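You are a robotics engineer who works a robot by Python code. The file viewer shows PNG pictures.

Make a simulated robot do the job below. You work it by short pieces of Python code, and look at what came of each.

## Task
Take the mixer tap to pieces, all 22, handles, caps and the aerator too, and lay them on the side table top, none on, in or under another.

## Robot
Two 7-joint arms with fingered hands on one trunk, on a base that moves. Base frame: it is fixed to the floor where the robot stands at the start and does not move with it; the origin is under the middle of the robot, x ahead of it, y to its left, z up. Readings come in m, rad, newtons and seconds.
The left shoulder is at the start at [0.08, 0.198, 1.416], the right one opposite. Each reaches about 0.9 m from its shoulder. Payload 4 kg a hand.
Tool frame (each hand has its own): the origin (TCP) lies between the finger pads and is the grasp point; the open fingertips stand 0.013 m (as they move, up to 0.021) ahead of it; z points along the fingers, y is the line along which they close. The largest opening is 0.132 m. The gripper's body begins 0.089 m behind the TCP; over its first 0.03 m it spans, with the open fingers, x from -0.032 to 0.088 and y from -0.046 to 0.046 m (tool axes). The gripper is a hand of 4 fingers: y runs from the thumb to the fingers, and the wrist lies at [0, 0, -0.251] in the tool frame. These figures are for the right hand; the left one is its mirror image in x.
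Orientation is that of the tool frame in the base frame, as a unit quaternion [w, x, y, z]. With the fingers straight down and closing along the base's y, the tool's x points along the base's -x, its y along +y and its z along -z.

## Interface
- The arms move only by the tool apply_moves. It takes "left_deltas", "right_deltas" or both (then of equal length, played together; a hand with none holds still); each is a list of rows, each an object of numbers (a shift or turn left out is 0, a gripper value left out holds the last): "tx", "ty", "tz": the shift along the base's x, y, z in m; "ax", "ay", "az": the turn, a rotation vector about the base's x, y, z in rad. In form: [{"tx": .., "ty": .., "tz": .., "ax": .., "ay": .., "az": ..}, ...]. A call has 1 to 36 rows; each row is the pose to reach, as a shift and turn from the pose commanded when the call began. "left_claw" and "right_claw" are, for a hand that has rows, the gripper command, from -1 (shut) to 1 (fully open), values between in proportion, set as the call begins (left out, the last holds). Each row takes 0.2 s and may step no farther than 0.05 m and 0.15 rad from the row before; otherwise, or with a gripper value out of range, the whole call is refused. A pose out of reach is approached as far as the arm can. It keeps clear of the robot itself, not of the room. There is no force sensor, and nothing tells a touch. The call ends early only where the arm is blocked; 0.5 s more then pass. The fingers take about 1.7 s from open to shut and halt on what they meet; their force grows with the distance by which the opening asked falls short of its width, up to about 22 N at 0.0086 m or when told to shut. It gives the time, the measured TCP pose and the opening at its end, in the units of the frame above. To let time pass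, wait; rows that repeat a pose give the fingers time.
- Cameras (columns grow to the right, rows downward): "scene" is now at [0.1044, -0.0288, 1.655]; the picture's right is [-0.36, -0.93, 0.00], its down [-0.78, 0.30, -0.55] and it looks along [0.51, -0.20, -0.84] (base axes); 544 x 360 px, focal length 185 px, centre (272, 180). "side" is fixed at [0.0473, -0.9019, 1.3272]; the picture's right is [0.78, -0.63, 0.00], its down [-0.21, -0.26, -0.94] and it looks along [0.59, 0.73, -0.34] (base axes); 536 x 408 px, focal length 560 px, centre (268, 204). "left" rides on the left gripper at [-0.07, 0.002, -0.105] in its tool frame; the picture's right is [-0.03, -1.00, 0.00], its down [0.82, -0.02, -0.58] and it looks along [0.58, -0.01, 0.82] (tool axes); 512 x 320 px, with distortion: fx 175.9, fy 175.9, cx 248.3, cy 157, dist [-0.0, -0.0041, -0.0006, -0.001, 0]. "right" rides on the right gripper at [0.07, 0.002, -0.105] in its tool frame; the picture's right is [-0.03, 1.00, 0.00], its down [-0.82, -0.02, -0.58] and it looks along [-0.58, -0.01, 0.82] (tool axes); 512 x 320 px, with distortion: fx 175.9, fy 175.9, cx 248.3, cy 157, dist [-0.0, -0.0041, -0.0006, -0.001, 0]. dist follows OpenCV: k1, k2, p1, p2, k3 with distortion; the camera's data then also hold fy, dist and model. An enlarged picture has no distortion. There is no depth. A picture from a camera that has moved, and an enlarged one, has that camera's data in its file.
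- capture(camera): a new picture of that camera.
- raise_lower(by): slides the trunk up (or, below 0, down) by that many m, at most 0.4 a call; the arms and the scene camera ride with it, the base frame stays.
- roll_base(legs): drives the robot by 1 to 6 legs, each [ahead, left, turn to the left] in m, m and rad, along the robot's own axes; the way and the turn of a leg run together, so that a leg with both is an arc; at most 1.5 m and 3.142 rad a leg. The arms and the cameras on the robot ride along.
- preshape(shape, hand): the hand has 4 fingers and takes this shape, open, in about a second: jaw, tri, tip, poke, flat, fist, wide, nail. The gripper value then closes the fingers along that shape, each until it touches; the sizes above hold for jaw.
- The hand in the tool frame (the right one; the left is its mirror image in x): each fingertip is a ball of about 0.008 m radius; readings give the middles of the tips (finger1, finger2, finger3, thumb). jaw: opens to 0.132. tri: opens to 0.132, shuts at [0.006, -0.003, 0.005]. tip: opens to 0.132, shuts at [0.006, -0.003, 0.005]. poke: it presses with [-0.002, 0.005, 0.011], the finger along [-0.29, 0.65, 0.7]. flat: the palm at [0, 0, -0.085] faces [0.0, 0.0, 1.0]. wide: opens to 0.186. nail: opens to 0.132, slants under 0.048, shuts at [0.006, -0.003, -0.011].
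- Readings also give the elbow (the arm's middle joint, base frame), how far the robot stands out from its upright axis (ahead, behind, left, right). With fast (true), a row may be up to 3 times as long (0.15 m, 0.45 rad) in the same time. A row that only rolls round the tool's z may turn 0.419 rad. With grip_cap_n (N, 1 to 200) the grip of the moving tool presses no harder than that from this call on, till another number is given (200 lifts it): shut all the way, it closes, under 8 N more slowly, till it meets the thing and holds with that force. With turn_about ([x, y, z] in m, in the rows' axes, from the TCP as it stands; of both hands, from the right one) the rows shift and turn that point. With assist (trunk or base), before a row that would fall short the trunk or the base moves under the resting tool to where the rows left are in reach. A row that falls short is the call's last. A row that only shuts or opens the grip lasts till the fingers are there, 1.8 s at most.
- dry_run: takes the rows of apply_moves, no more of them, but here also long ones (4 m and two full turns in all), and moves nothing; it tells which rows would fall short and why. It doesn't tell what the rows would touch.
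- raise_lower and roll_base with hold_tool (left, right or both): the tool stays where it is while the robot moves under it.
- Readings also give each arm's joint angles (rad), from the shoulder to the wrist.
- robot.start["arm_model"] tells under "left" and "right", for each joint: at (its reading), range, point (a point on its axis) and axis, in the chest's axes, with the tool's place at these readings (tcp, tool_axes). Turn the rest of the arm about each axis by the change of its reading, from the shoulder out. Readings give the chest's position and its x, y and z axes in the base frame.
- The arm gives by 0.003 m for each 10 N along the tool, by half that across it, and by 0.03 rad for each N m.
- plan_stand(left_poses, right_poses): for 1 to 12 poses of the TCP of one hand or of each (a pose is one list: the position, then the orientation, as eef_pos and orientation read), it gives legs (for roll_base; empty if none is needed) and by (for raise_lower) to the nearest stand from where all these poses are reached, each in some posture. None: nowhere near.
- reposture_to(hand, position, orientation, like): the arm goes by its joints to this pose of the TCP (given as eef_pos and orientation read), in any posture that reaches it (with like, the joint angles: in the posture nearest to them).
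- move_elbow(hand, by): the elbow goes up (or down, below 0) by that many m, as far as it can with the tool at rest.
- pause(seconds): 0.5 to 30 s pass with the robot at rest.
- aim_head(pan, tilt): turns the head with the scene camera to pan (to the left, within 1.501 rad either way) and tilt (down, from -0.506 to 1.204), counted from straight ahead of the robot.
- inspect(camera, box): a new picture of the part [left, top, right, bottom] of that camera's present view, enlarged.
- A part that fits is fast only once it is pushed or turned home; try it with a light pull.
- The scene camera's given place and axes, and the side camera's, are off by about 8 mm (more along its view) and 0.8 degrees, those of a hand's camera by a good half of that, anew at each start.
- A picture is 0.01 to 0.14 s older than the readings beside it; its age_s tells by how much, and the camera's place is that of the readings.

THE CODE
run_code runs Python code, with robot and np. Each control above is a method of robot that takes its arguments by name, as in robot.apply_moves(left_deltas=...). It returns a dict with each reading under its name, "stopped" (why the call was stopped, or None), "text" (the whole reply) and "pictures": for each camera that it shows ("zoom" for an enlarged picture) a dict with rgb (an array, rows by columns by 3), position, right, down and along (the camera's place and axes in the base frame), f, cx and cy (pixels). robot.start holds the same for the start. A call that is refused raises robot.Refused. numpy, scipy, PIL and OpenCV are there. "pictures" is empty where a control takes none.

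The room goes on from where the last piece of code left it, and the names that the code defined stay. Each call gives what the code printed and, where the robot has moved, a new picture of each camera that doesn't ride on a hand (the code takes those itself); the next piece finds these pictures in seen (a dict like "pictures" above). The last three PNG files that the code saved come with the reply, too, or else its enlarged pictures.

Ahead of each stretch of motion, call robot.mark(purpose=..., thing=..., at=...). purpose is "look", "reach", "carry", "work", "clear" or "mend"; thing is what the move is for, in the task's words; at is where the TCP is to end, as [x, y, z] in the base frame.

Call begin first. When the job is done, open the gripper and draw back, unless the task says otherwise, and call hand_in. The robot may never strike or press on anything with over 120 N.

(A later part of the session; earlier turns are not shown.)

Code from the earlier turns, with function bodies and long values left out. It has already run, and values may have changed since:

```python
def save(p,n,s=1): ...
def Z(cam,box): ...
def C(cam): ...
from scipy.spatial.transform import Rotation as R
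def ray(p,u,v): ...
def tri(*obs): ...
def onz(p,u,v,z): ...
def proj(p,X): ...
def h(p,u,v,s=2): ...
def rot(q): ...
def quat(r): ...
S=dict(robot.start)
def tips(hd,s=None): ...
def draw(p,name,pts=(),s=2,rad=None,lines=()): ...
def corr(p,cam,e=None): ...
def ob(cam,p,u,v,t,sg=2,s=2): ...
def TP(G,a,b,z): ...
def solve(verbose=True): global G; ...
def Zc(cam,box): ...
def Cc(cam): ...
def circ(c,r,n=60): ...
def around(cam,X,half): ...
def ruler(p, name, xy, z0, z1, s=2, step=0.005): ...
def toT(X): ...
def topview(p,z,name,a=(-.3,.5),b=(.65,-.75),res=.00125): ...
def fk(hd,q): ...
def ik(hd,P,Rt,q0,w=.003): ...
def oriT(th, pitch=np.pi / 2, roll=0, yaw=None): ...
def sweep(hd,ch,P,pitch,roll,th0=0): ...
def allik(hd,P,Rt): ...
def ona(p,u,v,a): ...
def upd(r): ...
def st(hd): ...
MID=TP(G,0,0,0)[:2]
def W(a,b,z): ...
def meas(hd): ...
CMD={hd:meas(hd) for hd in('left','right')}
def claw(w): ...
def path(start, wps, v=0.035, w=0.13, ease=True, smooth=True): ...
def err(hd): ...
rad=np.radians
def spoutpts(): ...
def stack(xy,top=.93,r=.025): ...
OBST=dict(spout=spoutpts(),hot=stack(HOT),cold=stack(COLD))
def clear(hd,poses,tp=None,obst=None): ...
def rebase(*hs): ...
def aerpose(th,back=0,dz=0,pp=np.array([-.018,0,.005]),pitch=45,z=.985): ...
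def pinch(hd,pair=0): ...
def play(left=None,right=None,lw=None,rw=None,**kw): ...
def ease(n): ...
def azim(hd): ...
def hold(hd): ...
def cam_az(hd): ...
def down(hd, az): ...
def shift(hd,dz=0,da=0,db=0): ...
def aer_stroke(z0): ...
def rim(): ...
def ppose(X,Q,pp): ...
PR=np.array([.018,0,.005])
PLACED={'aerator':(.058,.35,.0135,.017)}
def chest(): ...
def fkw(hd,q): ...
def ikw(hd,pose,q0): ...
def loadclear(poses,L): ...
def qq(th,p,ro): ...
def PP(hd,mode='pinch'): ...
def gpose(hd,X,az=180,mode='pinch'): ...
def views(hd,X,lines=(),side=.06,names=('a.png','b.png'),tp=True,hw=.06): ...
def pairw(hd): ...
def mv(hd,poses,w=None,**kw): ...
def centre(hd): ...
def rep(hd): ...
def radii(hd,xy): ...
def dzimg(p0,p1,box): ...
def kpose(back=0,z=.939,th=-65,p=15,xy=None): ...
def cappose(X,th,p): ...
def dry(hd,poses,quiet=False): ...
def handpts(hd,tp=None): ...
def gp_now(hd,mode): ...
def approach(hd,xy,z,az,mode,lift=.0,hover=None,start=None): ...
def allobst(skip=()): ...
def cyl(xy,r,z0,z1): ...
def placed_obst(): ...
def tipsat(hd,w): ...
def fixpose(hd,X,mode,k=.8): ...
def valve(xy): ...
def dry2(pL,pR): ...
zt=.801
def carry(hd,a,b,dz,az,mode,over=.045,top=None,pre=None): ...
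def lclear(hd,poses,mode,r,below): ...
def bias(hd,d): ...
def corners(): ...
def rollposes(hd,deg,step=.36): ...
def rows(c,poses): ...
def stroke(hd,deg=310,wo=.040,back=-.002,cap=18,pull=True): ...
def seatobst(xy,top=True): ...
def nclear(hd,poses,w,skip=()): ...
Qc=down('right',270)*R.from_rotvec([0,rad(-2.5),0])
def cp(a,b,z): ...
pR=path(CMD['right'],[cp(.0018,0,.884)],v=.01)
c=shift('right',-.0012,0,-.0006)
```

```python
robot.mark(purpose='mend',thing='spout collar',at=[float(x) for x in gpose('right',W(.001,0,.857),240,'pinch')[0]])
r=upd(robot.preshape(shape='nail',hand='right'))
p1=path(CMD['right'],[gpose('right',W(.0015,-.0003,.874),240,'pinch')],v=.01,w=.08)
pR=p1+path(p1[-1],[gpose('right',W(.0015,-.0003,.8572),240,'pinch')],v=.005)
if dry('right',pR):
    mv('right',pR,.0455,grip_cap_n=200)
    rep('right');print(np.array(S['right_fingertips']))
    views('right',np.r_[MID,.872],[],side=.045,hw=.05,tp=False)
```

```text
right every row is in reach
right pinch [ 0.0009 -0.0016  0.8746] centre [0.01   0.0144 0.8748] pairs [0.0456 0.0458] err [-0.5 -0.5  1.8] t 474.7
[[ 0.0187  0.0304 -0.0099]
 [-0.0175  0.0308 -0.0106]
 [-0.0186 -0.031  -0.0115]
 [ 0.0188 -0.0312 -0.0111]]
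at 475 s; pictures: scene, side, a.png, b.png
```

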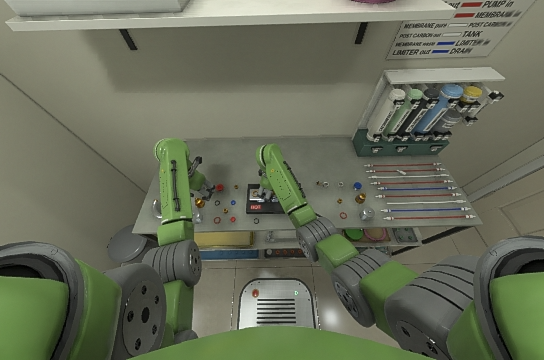

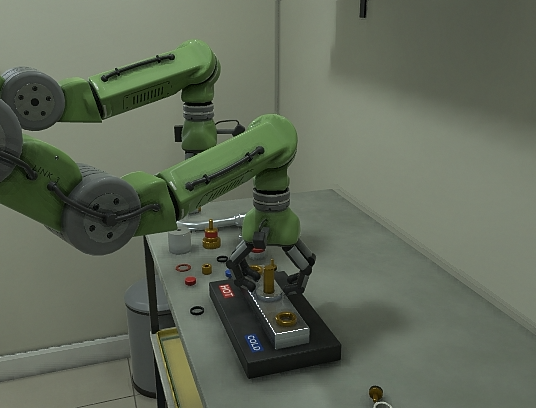

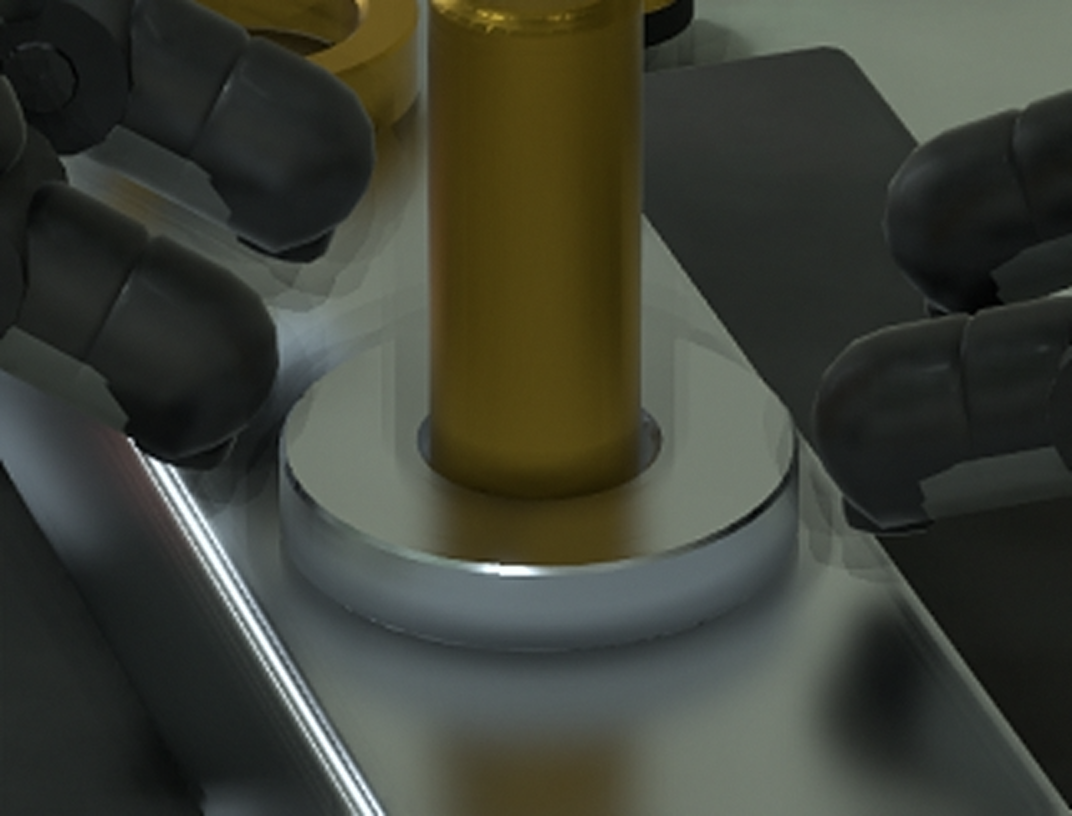

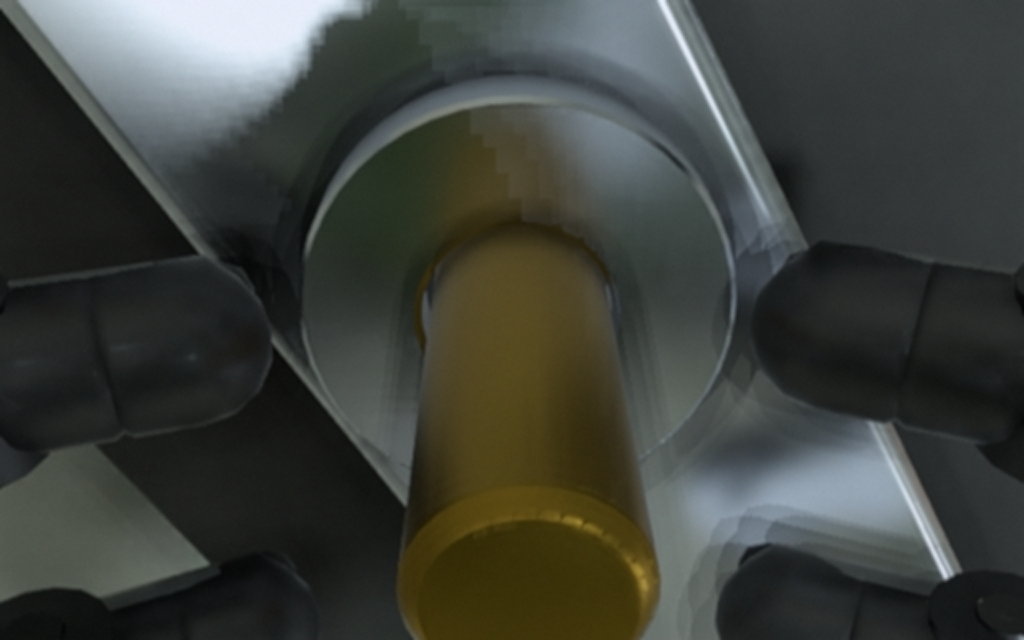

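```python
c=shift('right',-.0017,-.0005,.0002)
mv('right',[c]*2)
mv('right',[c]*6,0,grip_cap_n=12)
t=np.array(S['right_fingertips']);print(t);rep('right')
views('right',np.r_[MID,.872],[],side=.045,hw=.05,tp=False,names=('c.png','x.png'))
if abs(t[0,1]+t[3,1])<.004 and t[0,1]<.029:
    robot.mark(purpose='carry',thing='spout collar',at=[float(x) for x in shift('right',.062)[0]])
    mv('right',[shift('right',z) for z in(.0015,.004,.007)]);rep('right');print(np.array(S['right_fingertips']))
p=around('side',np.r_[MID,.876],.045);draw(p,'a.png')
```

```text
[[ 0.0178  0.0248 -0.0124]
 [-0.0181  0.0056 -0.0117]
 [-0.0178 -0.0064 -0.0121]
 [ 0.0188 -0.0294 -0.0104]]
right pinch [ 0.0003 -0.0029  0.8735] centre [0.0085 0.0133 0.8737] pairs [ 0.0382 -0.004 ] err [-2.5 -1.5  1.5] t 477.3
at 477 s; pictures: scene, side, c.png, x.png, a.png
```

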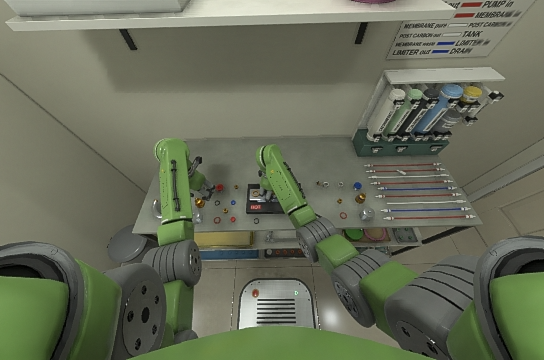

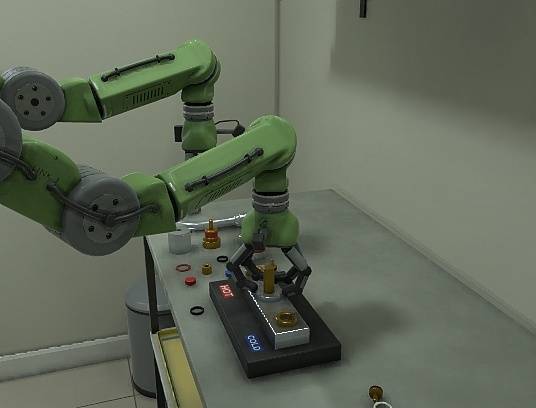

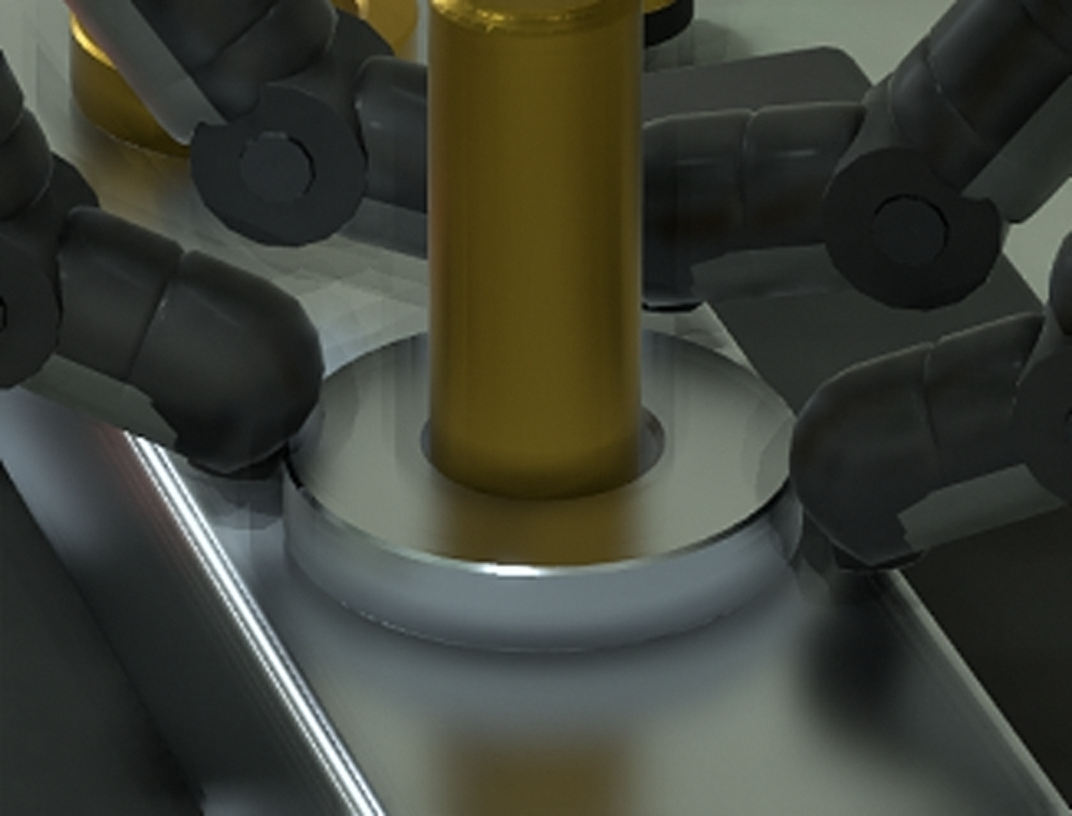

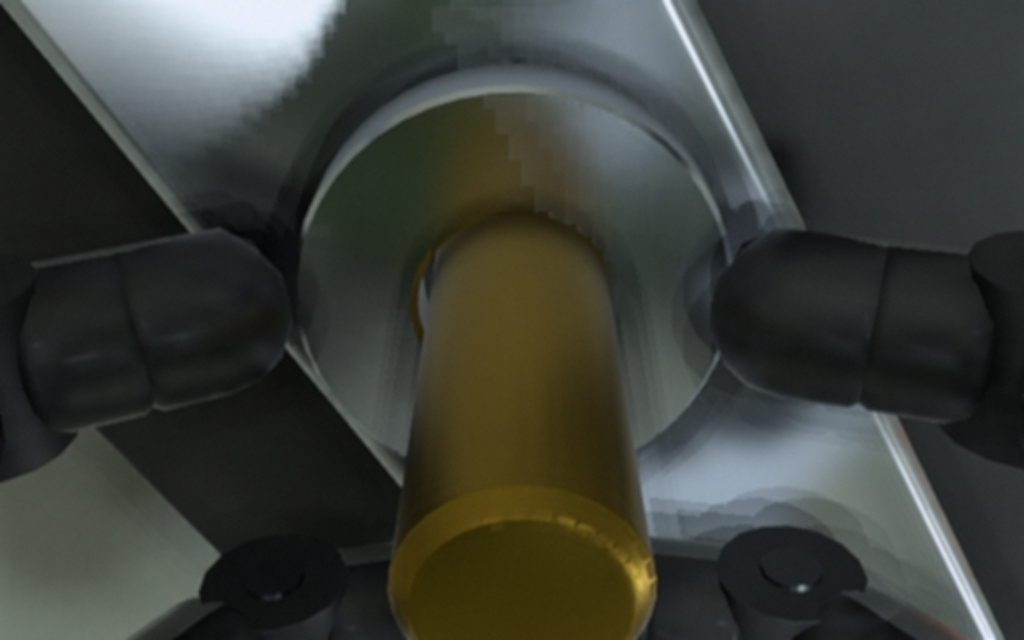

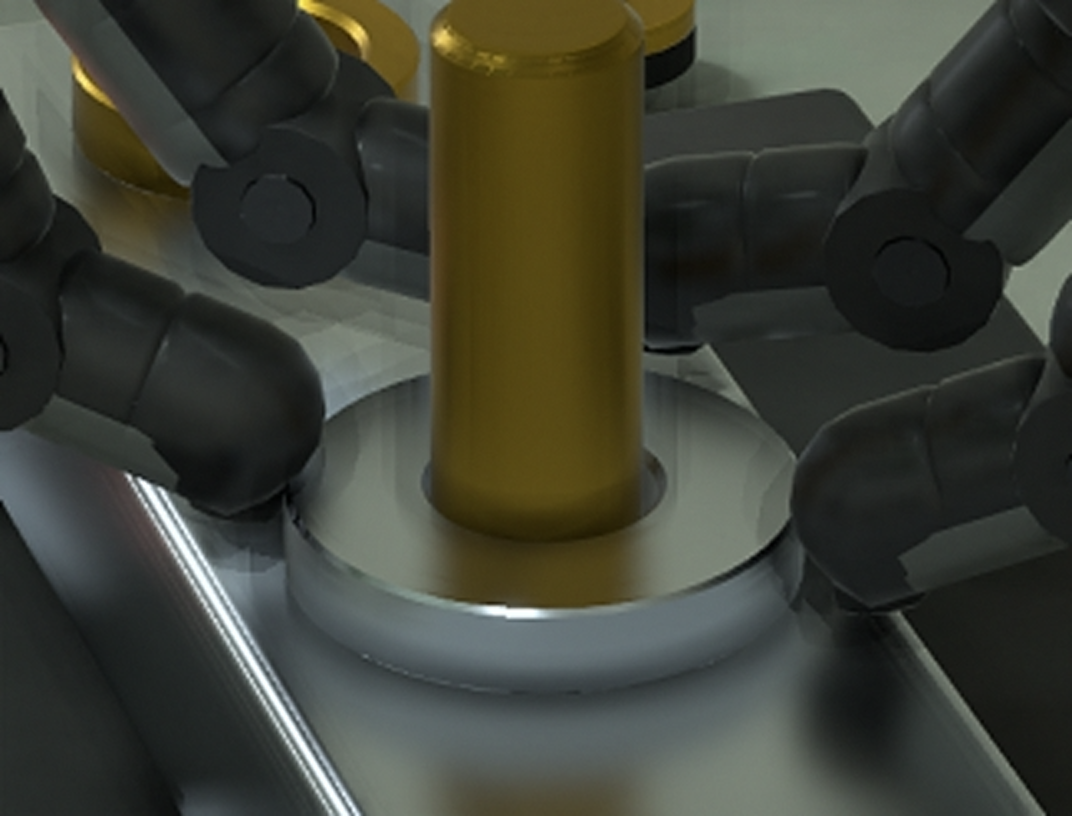

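```python
u=np.array([np.cos(rad(150)),np.sin(rad(150))])
mv('right',[shift('right',-.0003*k,*(u*.0033*k)) for k in(.4,.8,1,1,1)])
t=np.array(S['right_fingertips']);print(t);rep('right')
views('right',np.r_[MID,.872],[],side=.045,hw=.05,tp=False);None
```

```text
[[ 0.018   0.0231 -0.0121]
 [-0.0181  0.0056 -0.0117]
 [-0.0178 -0.0064 -0.0121]
 [ 0.0188 -0.0294 -0.0104]]
right pinch [ 0.0003 -0.0014  0.8723] centre [0.0082 0.0151 0.8726] pairs [ 0.0365 -0.004 ] err [-0.4 -1.   0.8] t 478.5
at 479 s; pictures: scene, side, a.png, b.png
```

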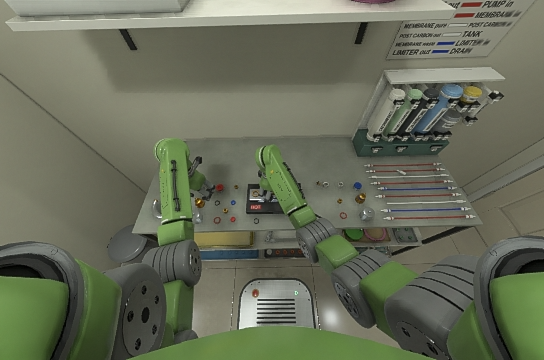

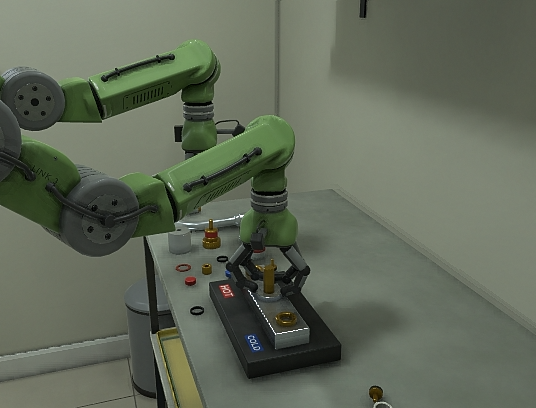

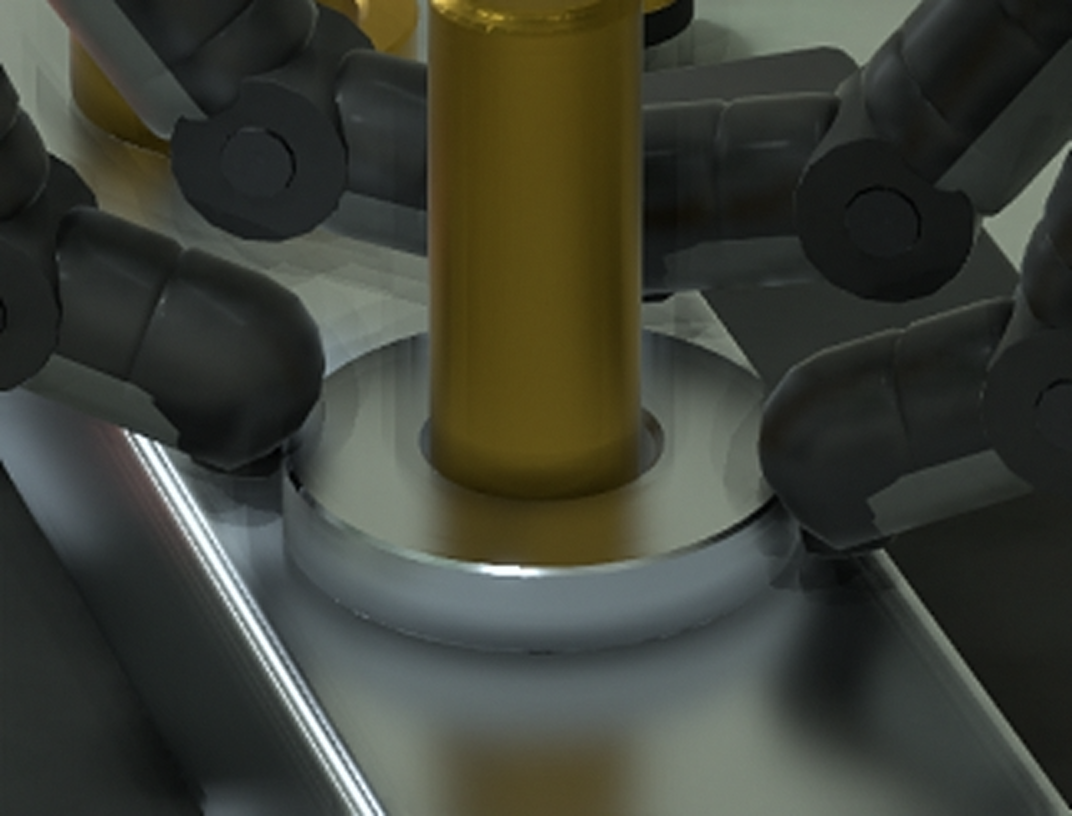

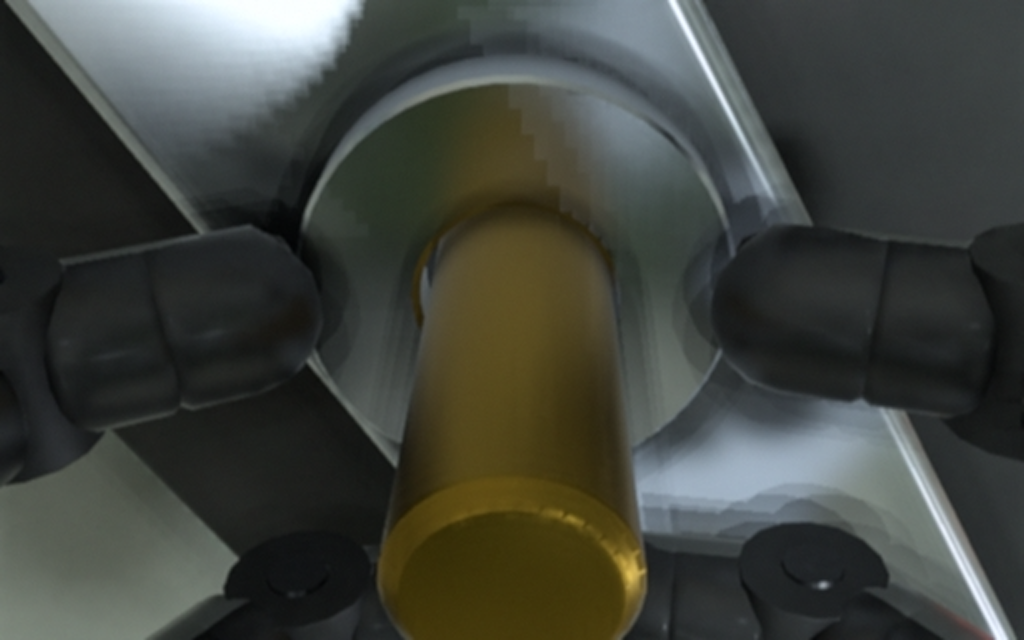

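```python
robot.mark(purpose='carry',thing='spout collar',at=[float(x) for x in shift('right',.06)[0]])
mv('right',[shift('right',z,*(u*.0007)) for z in(0,.0015,.004,.008)])
t=np.array(S['right_fingertips']);print(t);rep('right')
views('right',np.r_[MID,.876],[],side=.045,hw=.05,tp=False);None
```

```text
[[ 0.018   0.0231 -0.0121]
 [-0.0181  0.0056 -0.0117]
 [-0.0178 -0.0064 -0.0121]
 [ 0.0188 -0.0294 -0.0104]]
right pinch [-0.0002 -0.001   0.8813] centre [0.0077 0.0155 0.8816] pairs [ 0.0365 -0.004 ] err [-0.2 -1.   1.8] t 479.8
at 480 s; pictures: scene, side, a.png, b.png
```

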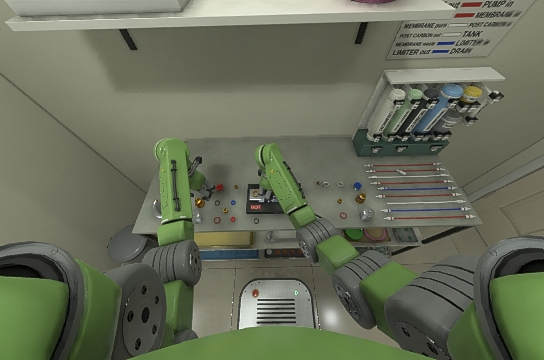

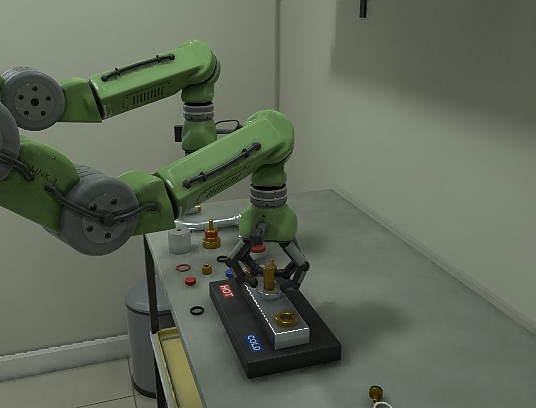

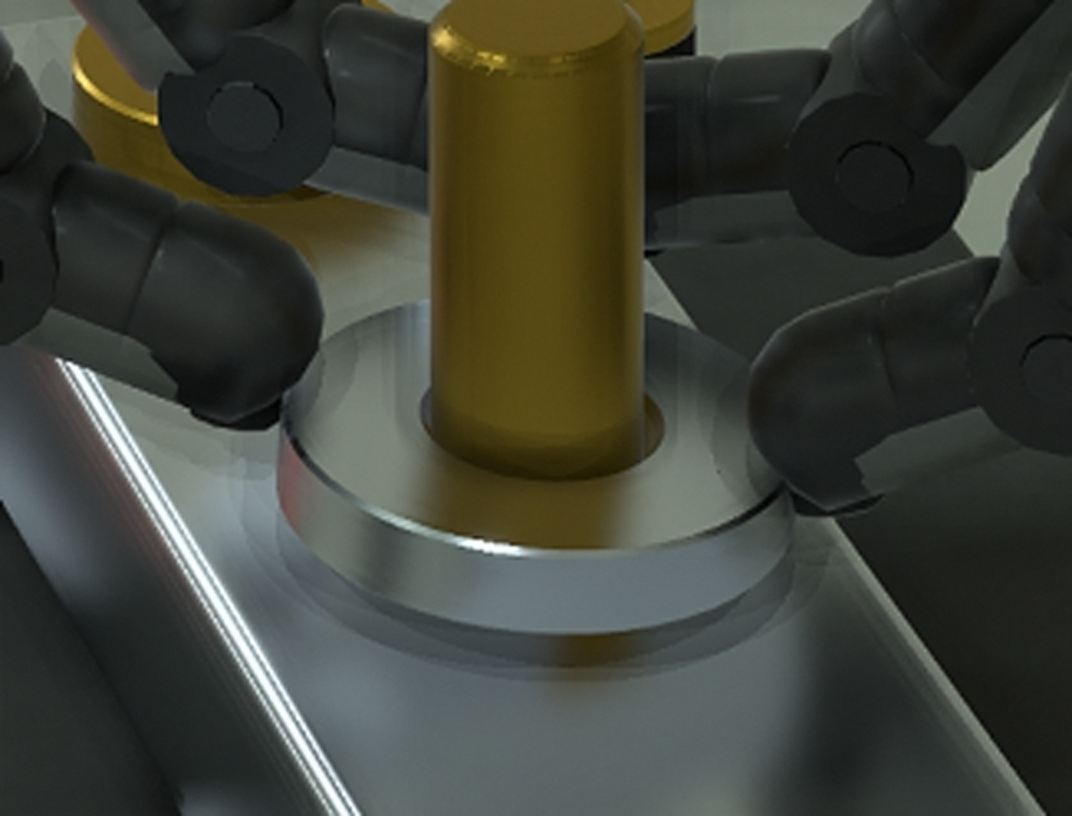

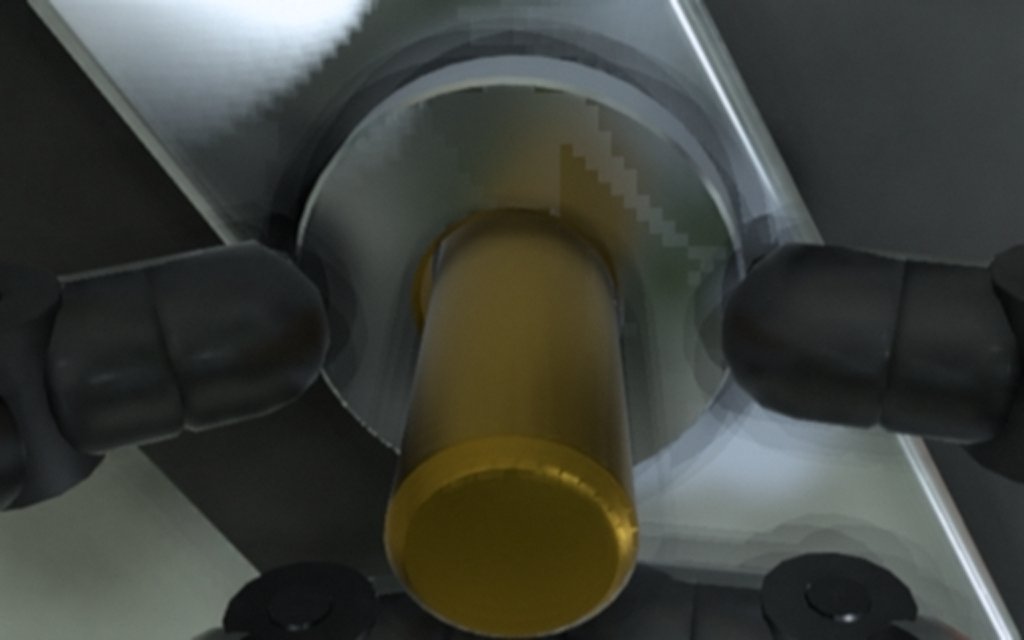

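```python
mv('right',[shift('right',z) for z in(.003,.007,.011,.015)])
t=np.array(S['right_fingertips']);print(t);rep('right')
views('right',np.r_[MID,.891],[],side=.045,hw=.05,tp=False)
p=around('scene',np.r_[MID,.885],.06);draw(p,'c.png')
```

```text
[[ 0.018   0.0231 -0.0121]
 [-0.0181  0.0056 -0.0117]
 [-0.0178 -0.0064 -0.0121]
 [ 0.0192 -0.0301 -0.0086]]
right pinch [-0.0008 -0.0009  0.8937] centre [0.007  0.0157 0.8944] pairs [ 0.0372 -0.004 ] err [-1.1 -0.6  0.1] t 480.9
at 481 s; pictures: scene, side, a.png, b.png, c.png
```

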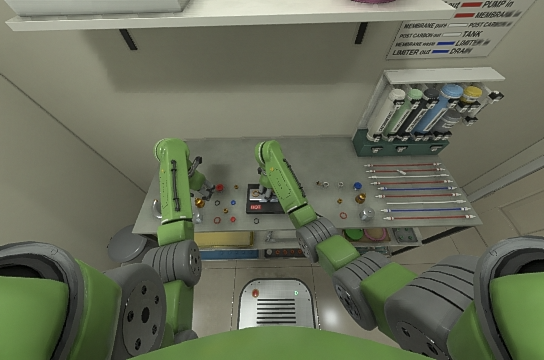

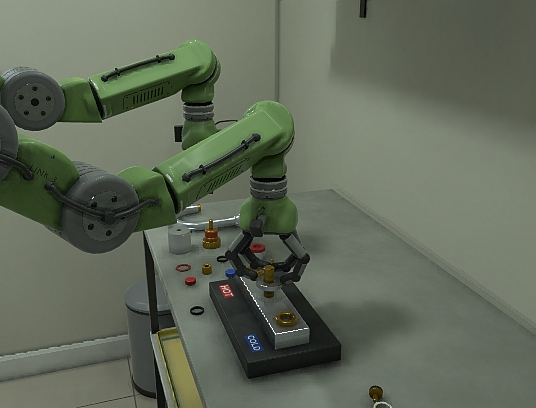

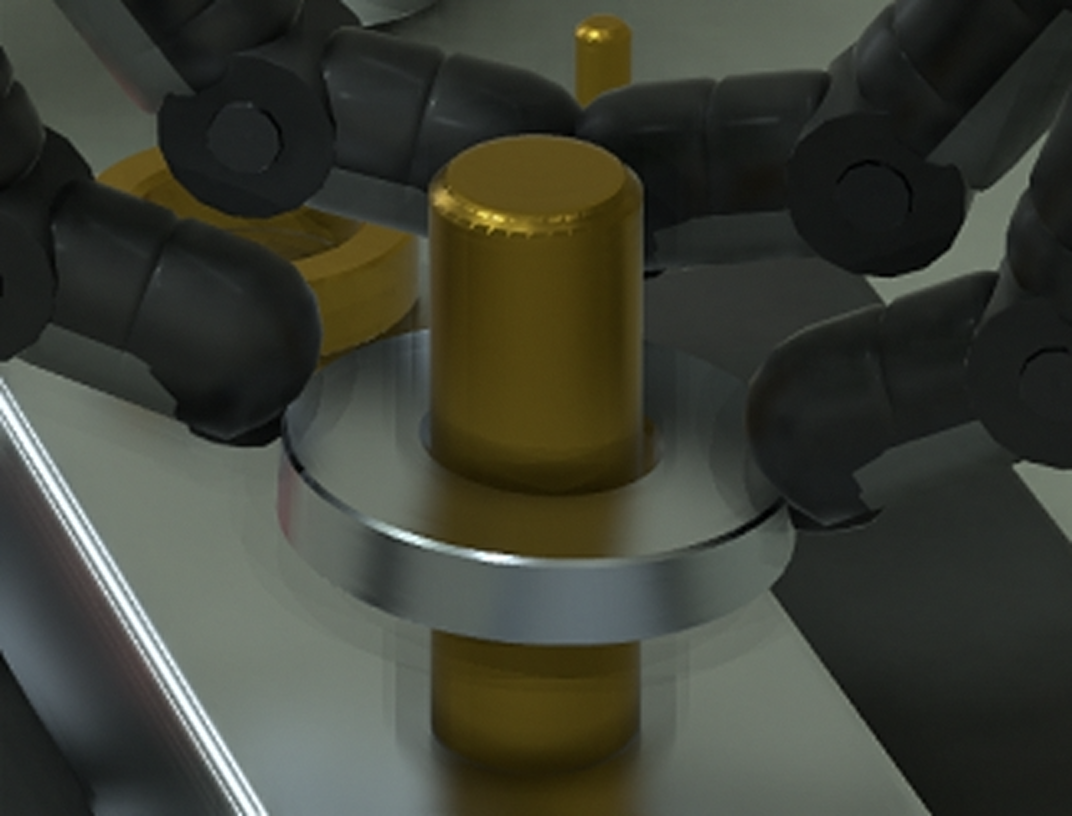

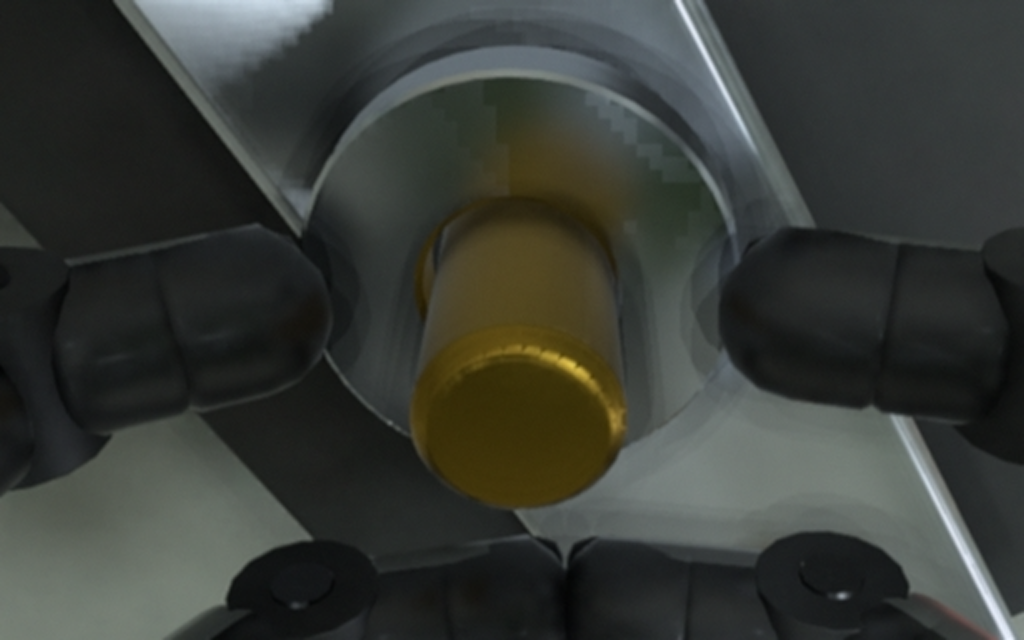

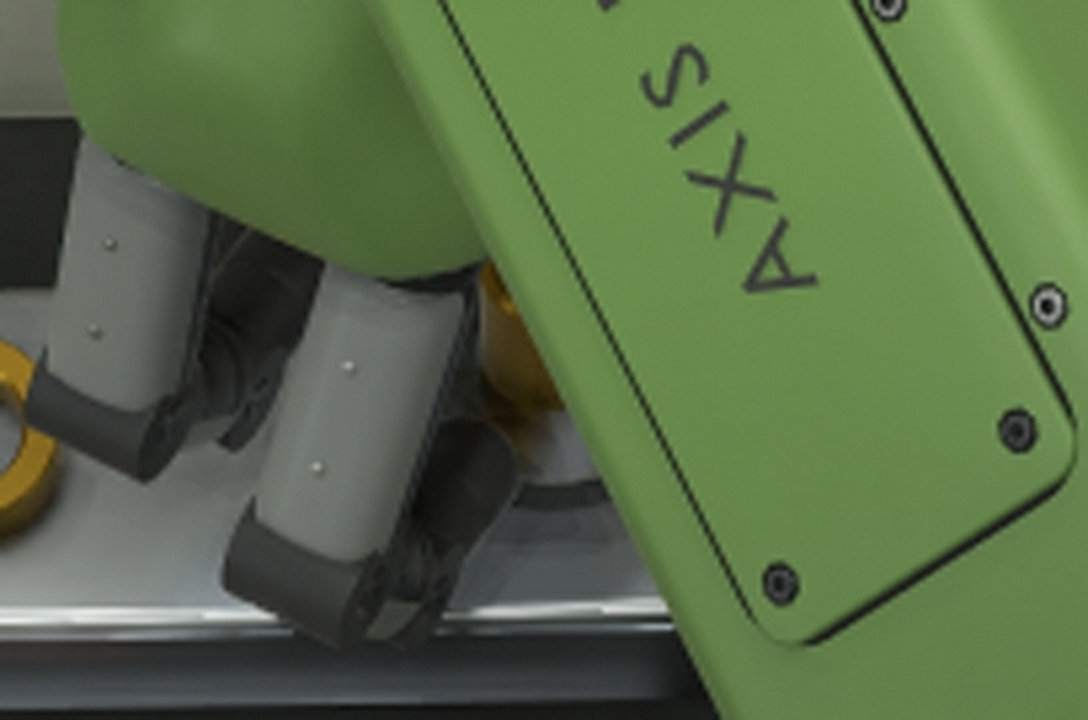

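```python
mv('right',path(CMD['right'],[shift('right',.041)],v=.008))
t=np.array(S['right_fingertips']);print(t);rep('right')
views('right',np.r_[MID,.925],[],side=.045,hw=.05,tp=False)
p=around('side',np.r_[MID,.925],.045);ruler(p,'a.png',MID,.91,.94)
p=around('side',np.r_[MID,.868],.04);draw(p,'c.png')
```

```text
[[ 0.018   0.0231 -0.0121]
 [-0.0181  0.0056 -0.0117]
 [-0.0178 -0.0064 -0.0121]
 [ 0.0189 -0.03   -0.0103]]
right pinch [-0.0009 -0.      0.9366] centre [0.0069 0.0165 0.9369] pairs [ 0.0371 -0.004 ] err [-1.1  0.1  1.1] t 482.8
at 483 s; pictures: scene, side, b.png, a.png, c.png
```

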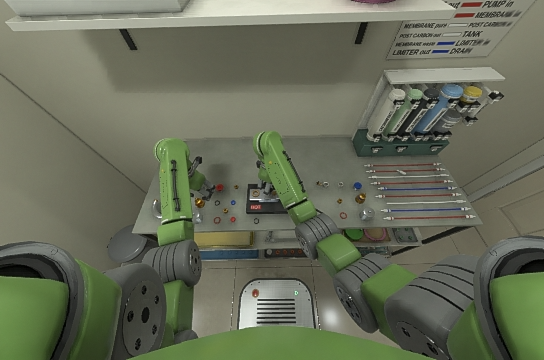

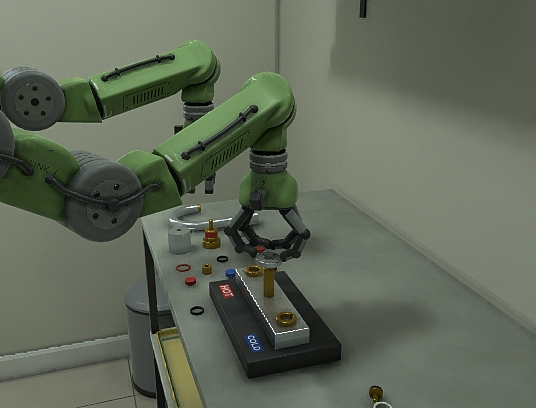

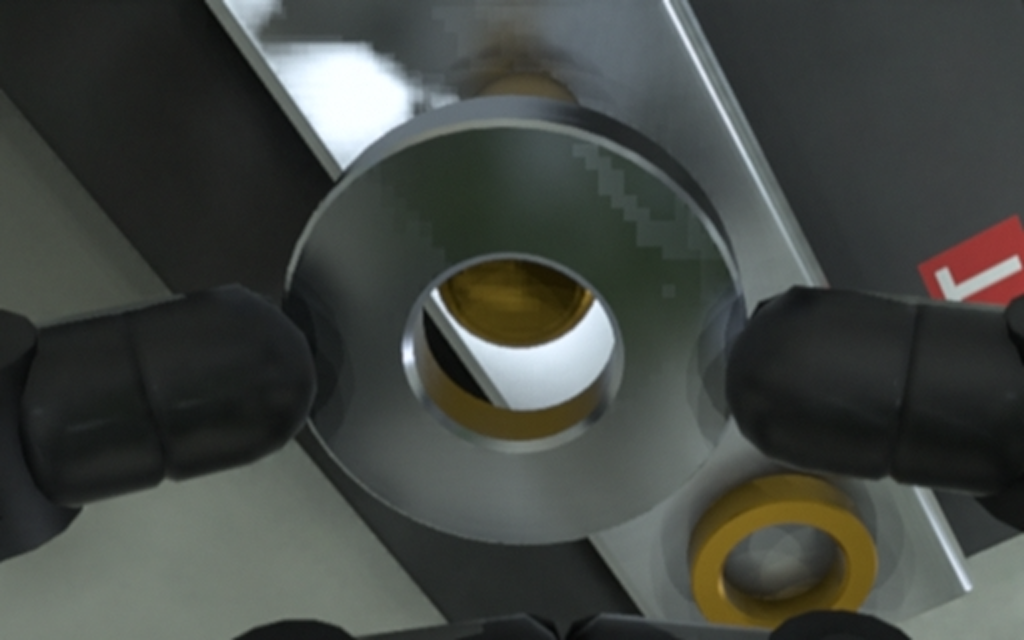

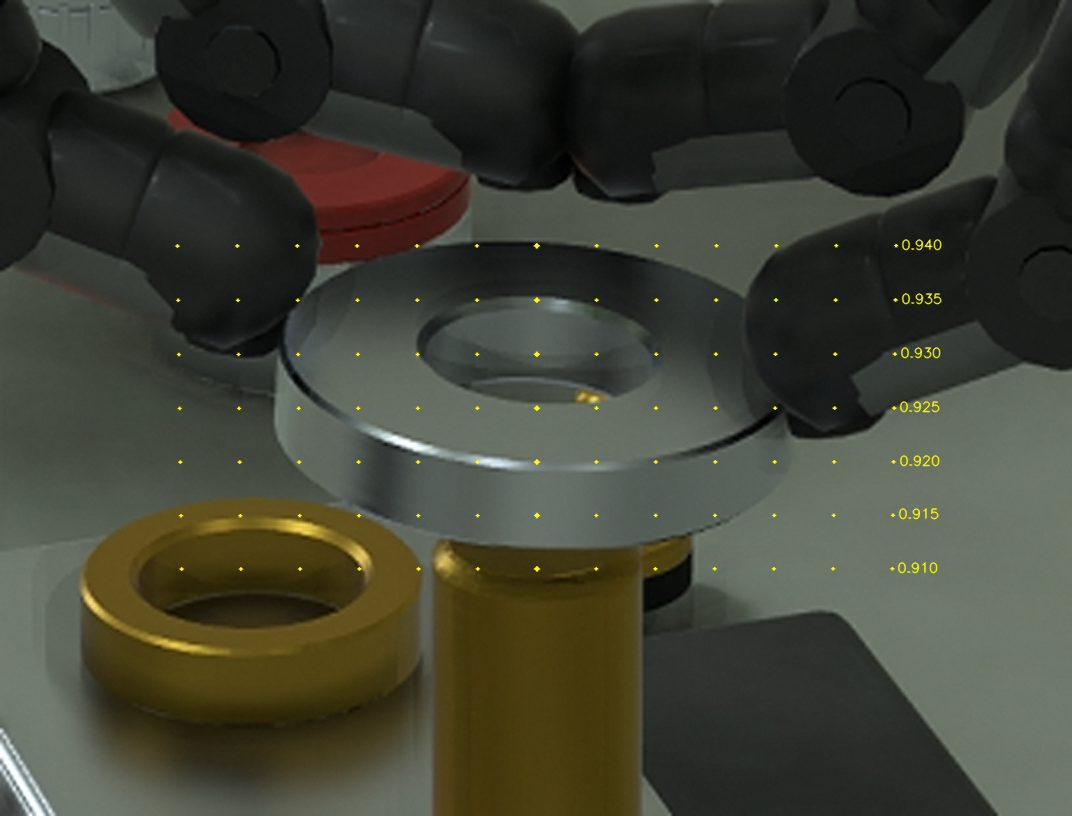

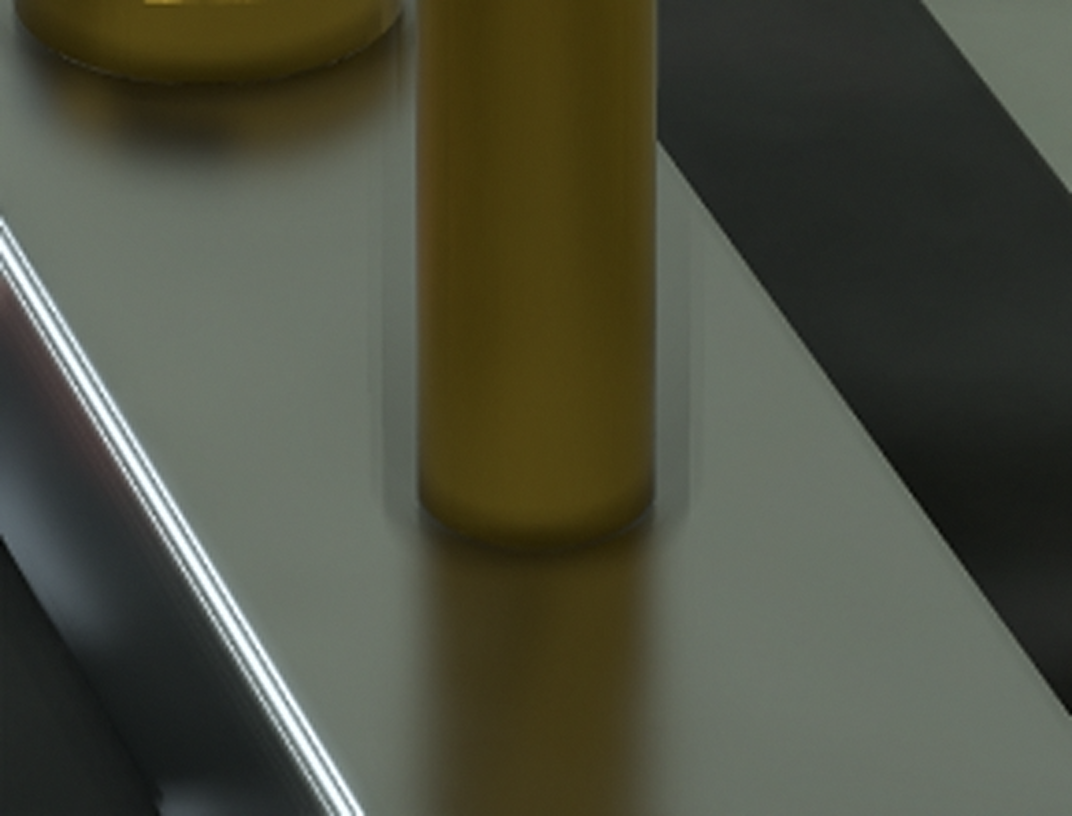

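```python
OBST['mid']=cyl(MID,.009,.861,.912)
DZS=gp_now('right','pinch')[2]-.9215;print(DZS)
dz=DZS+.0003;A,B=-.035,-.222
wp=[gpose('right',W(-.008,-.055,.920),240,'pinch'),gpose('right',W(-.026,-.17,.885),240,'pinch'),gpose('right',W(A,B+.003,zt+dz+.04),240,'pinch'),gpose('right',W(A,B,zt+dz+.014),240,'pinch')]
pR=path(CMD['right'],wp,v=.026)+[gpose('right',W(A,B,zt+dz+e),240,'pinch') for e in(.005,0)]
print(len(pR),nclear('right',pR,.04),nclear('right',pR[-1:],.06))
print([toT(p[0]+p[1].apply(PR)).round(3).tolist() for p in pR])
if dry2(hold('left'),pR):
    robot.mark(purpose='carry',thing='spout collar',at=[float(x) for x in pR[-1][0]])
    mv('right',pR);rep('right')
    p=around('right',pinch('right'),.06);draw(p,'b.png')
    p=around('side',pinch('right'),.05);draw(p,'a.png')
    p=around('side',W(0,.5,.815),.15);draw(p,'c.png')
```

```text
-0.0022999999999999687
14 [22 16 20 34 49 41 37 37 43 40 30 27 23 20] [14]
[[-0.004, -0.013, 0.92], [-0.006, -0.038, 0.92], [-0.009, -0.063, 0.92], [-0.012, -0.087, 0.916], [-0.016, -0.111, 0.91], [-0.02, -0.135, 0.902], [-0.024, -0.157, 0.891], [-0.028, -0.179, 0.88], [-0.032, -0.199, 0.866], [-0.035, -0.216, 0.847], [-0.035, -0.222, 0.823], [-0.035, -0.222, 0.813], [-0.035, -0.222, 0.804], [-0.035, -0.222, 0.799]]
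ok gap 0.297
right pinch [-0.0315 -0.2242  0.8159] centre [-0.0235 -0.2078  0.8159] pairs [ 0.0358 -0.0041] err [ 1.3 -0.6  0.6] t 486.6
at 487 s; pictures: scene, side, b.png, a.png, c.png
```

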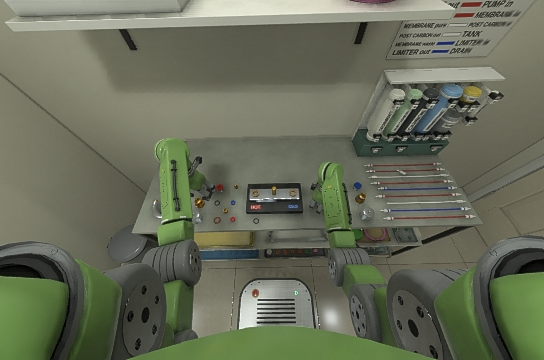

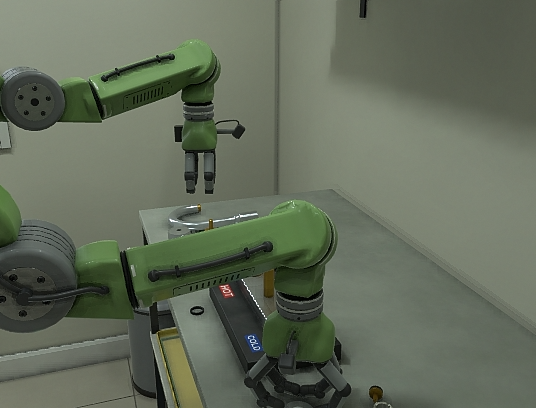

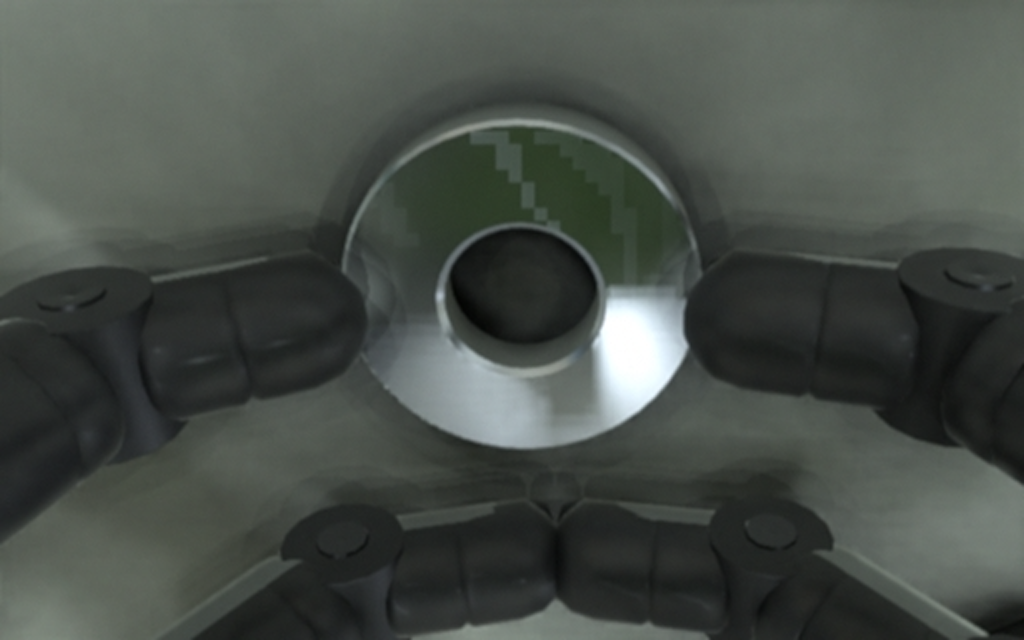

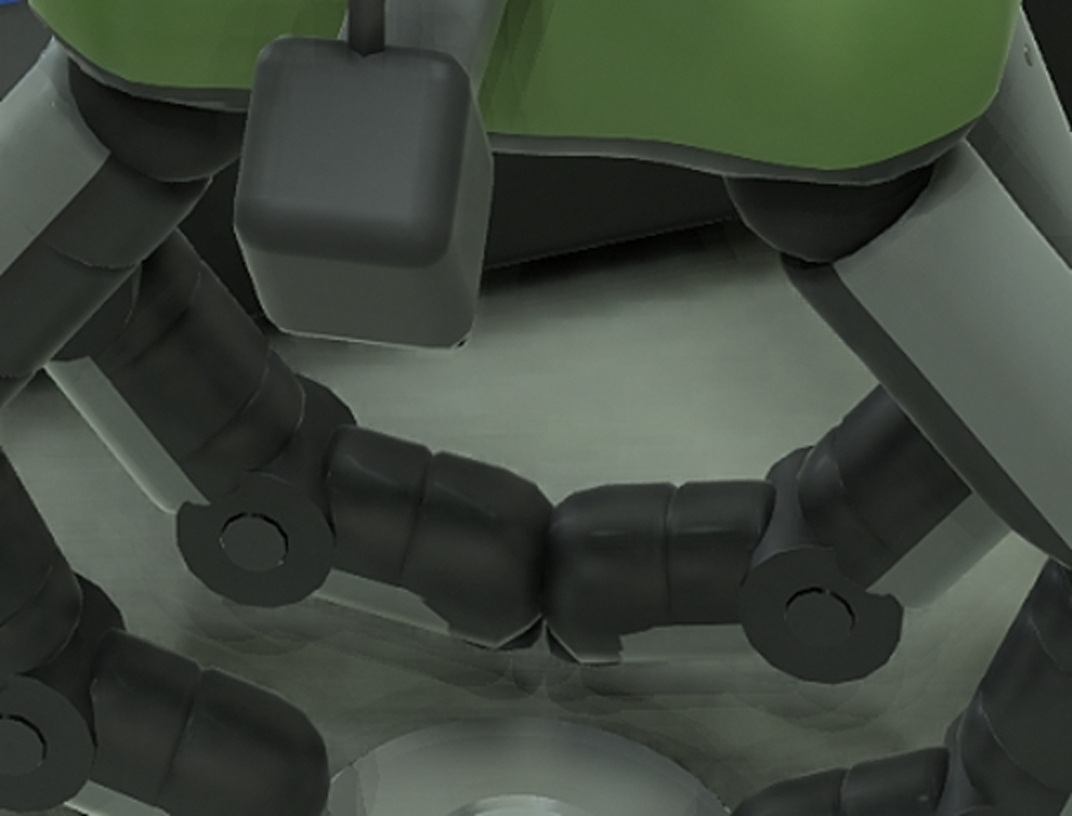

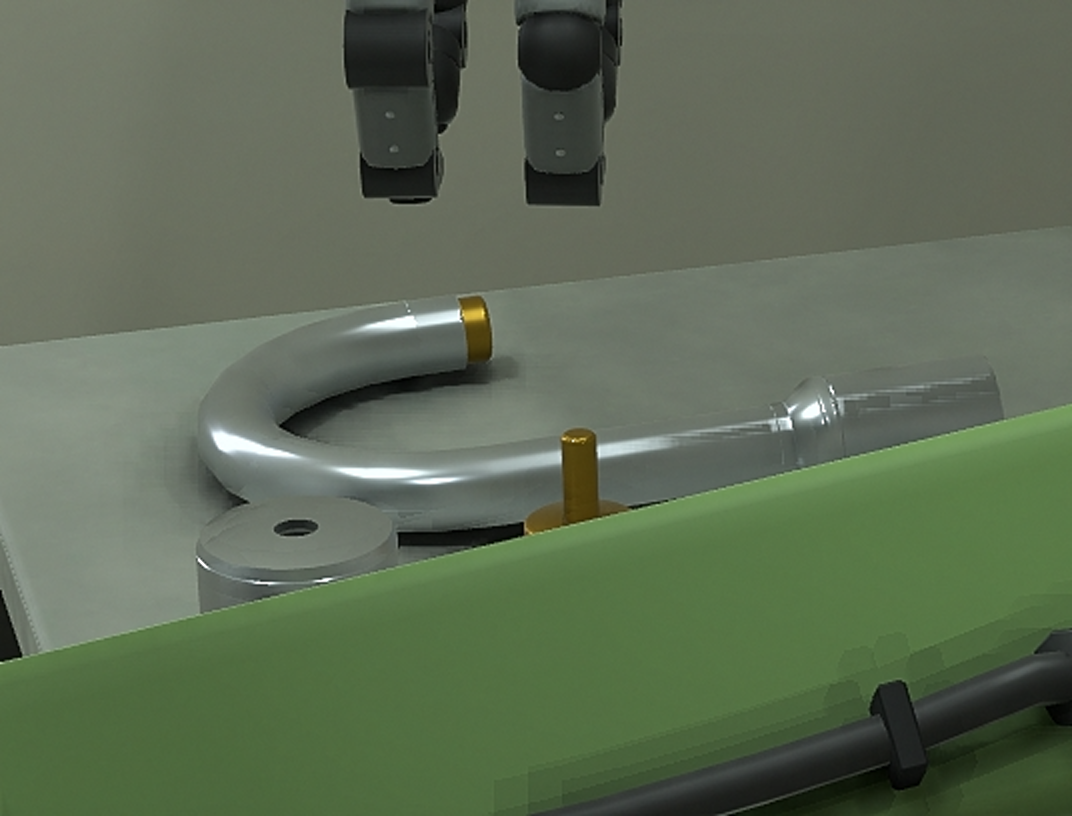

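```python
PLACED['collar']=(-.032,-.224,.022,.008)
robot.mark(purpose='clear',thing='spout collar',at=[float(x) for x in W(0,-.27,.96)])
mv('right',[shift('right',-.0005)]*3,.046)
pR=path(CMD['right'],[shift('right',.04),gpose('right',W(-.015,-.245,.905),245,'pinch'),gpose('right',W(.01,-.28,.96),255,'pinch')],v=.026)
if dry2(hold('left'),pR): mv('right',pR)
p=around('side',W(0,0,.85),.16);draw(p,'a.png')
p=around('scene',W(0,0,.85),.16);draw(p,'b.png')
p=Cc('right');draw(p,'c.png')
```

```text
ok gap 0.502
at 491 s; pictures: scene, side, a.png, b.png, c.png
```

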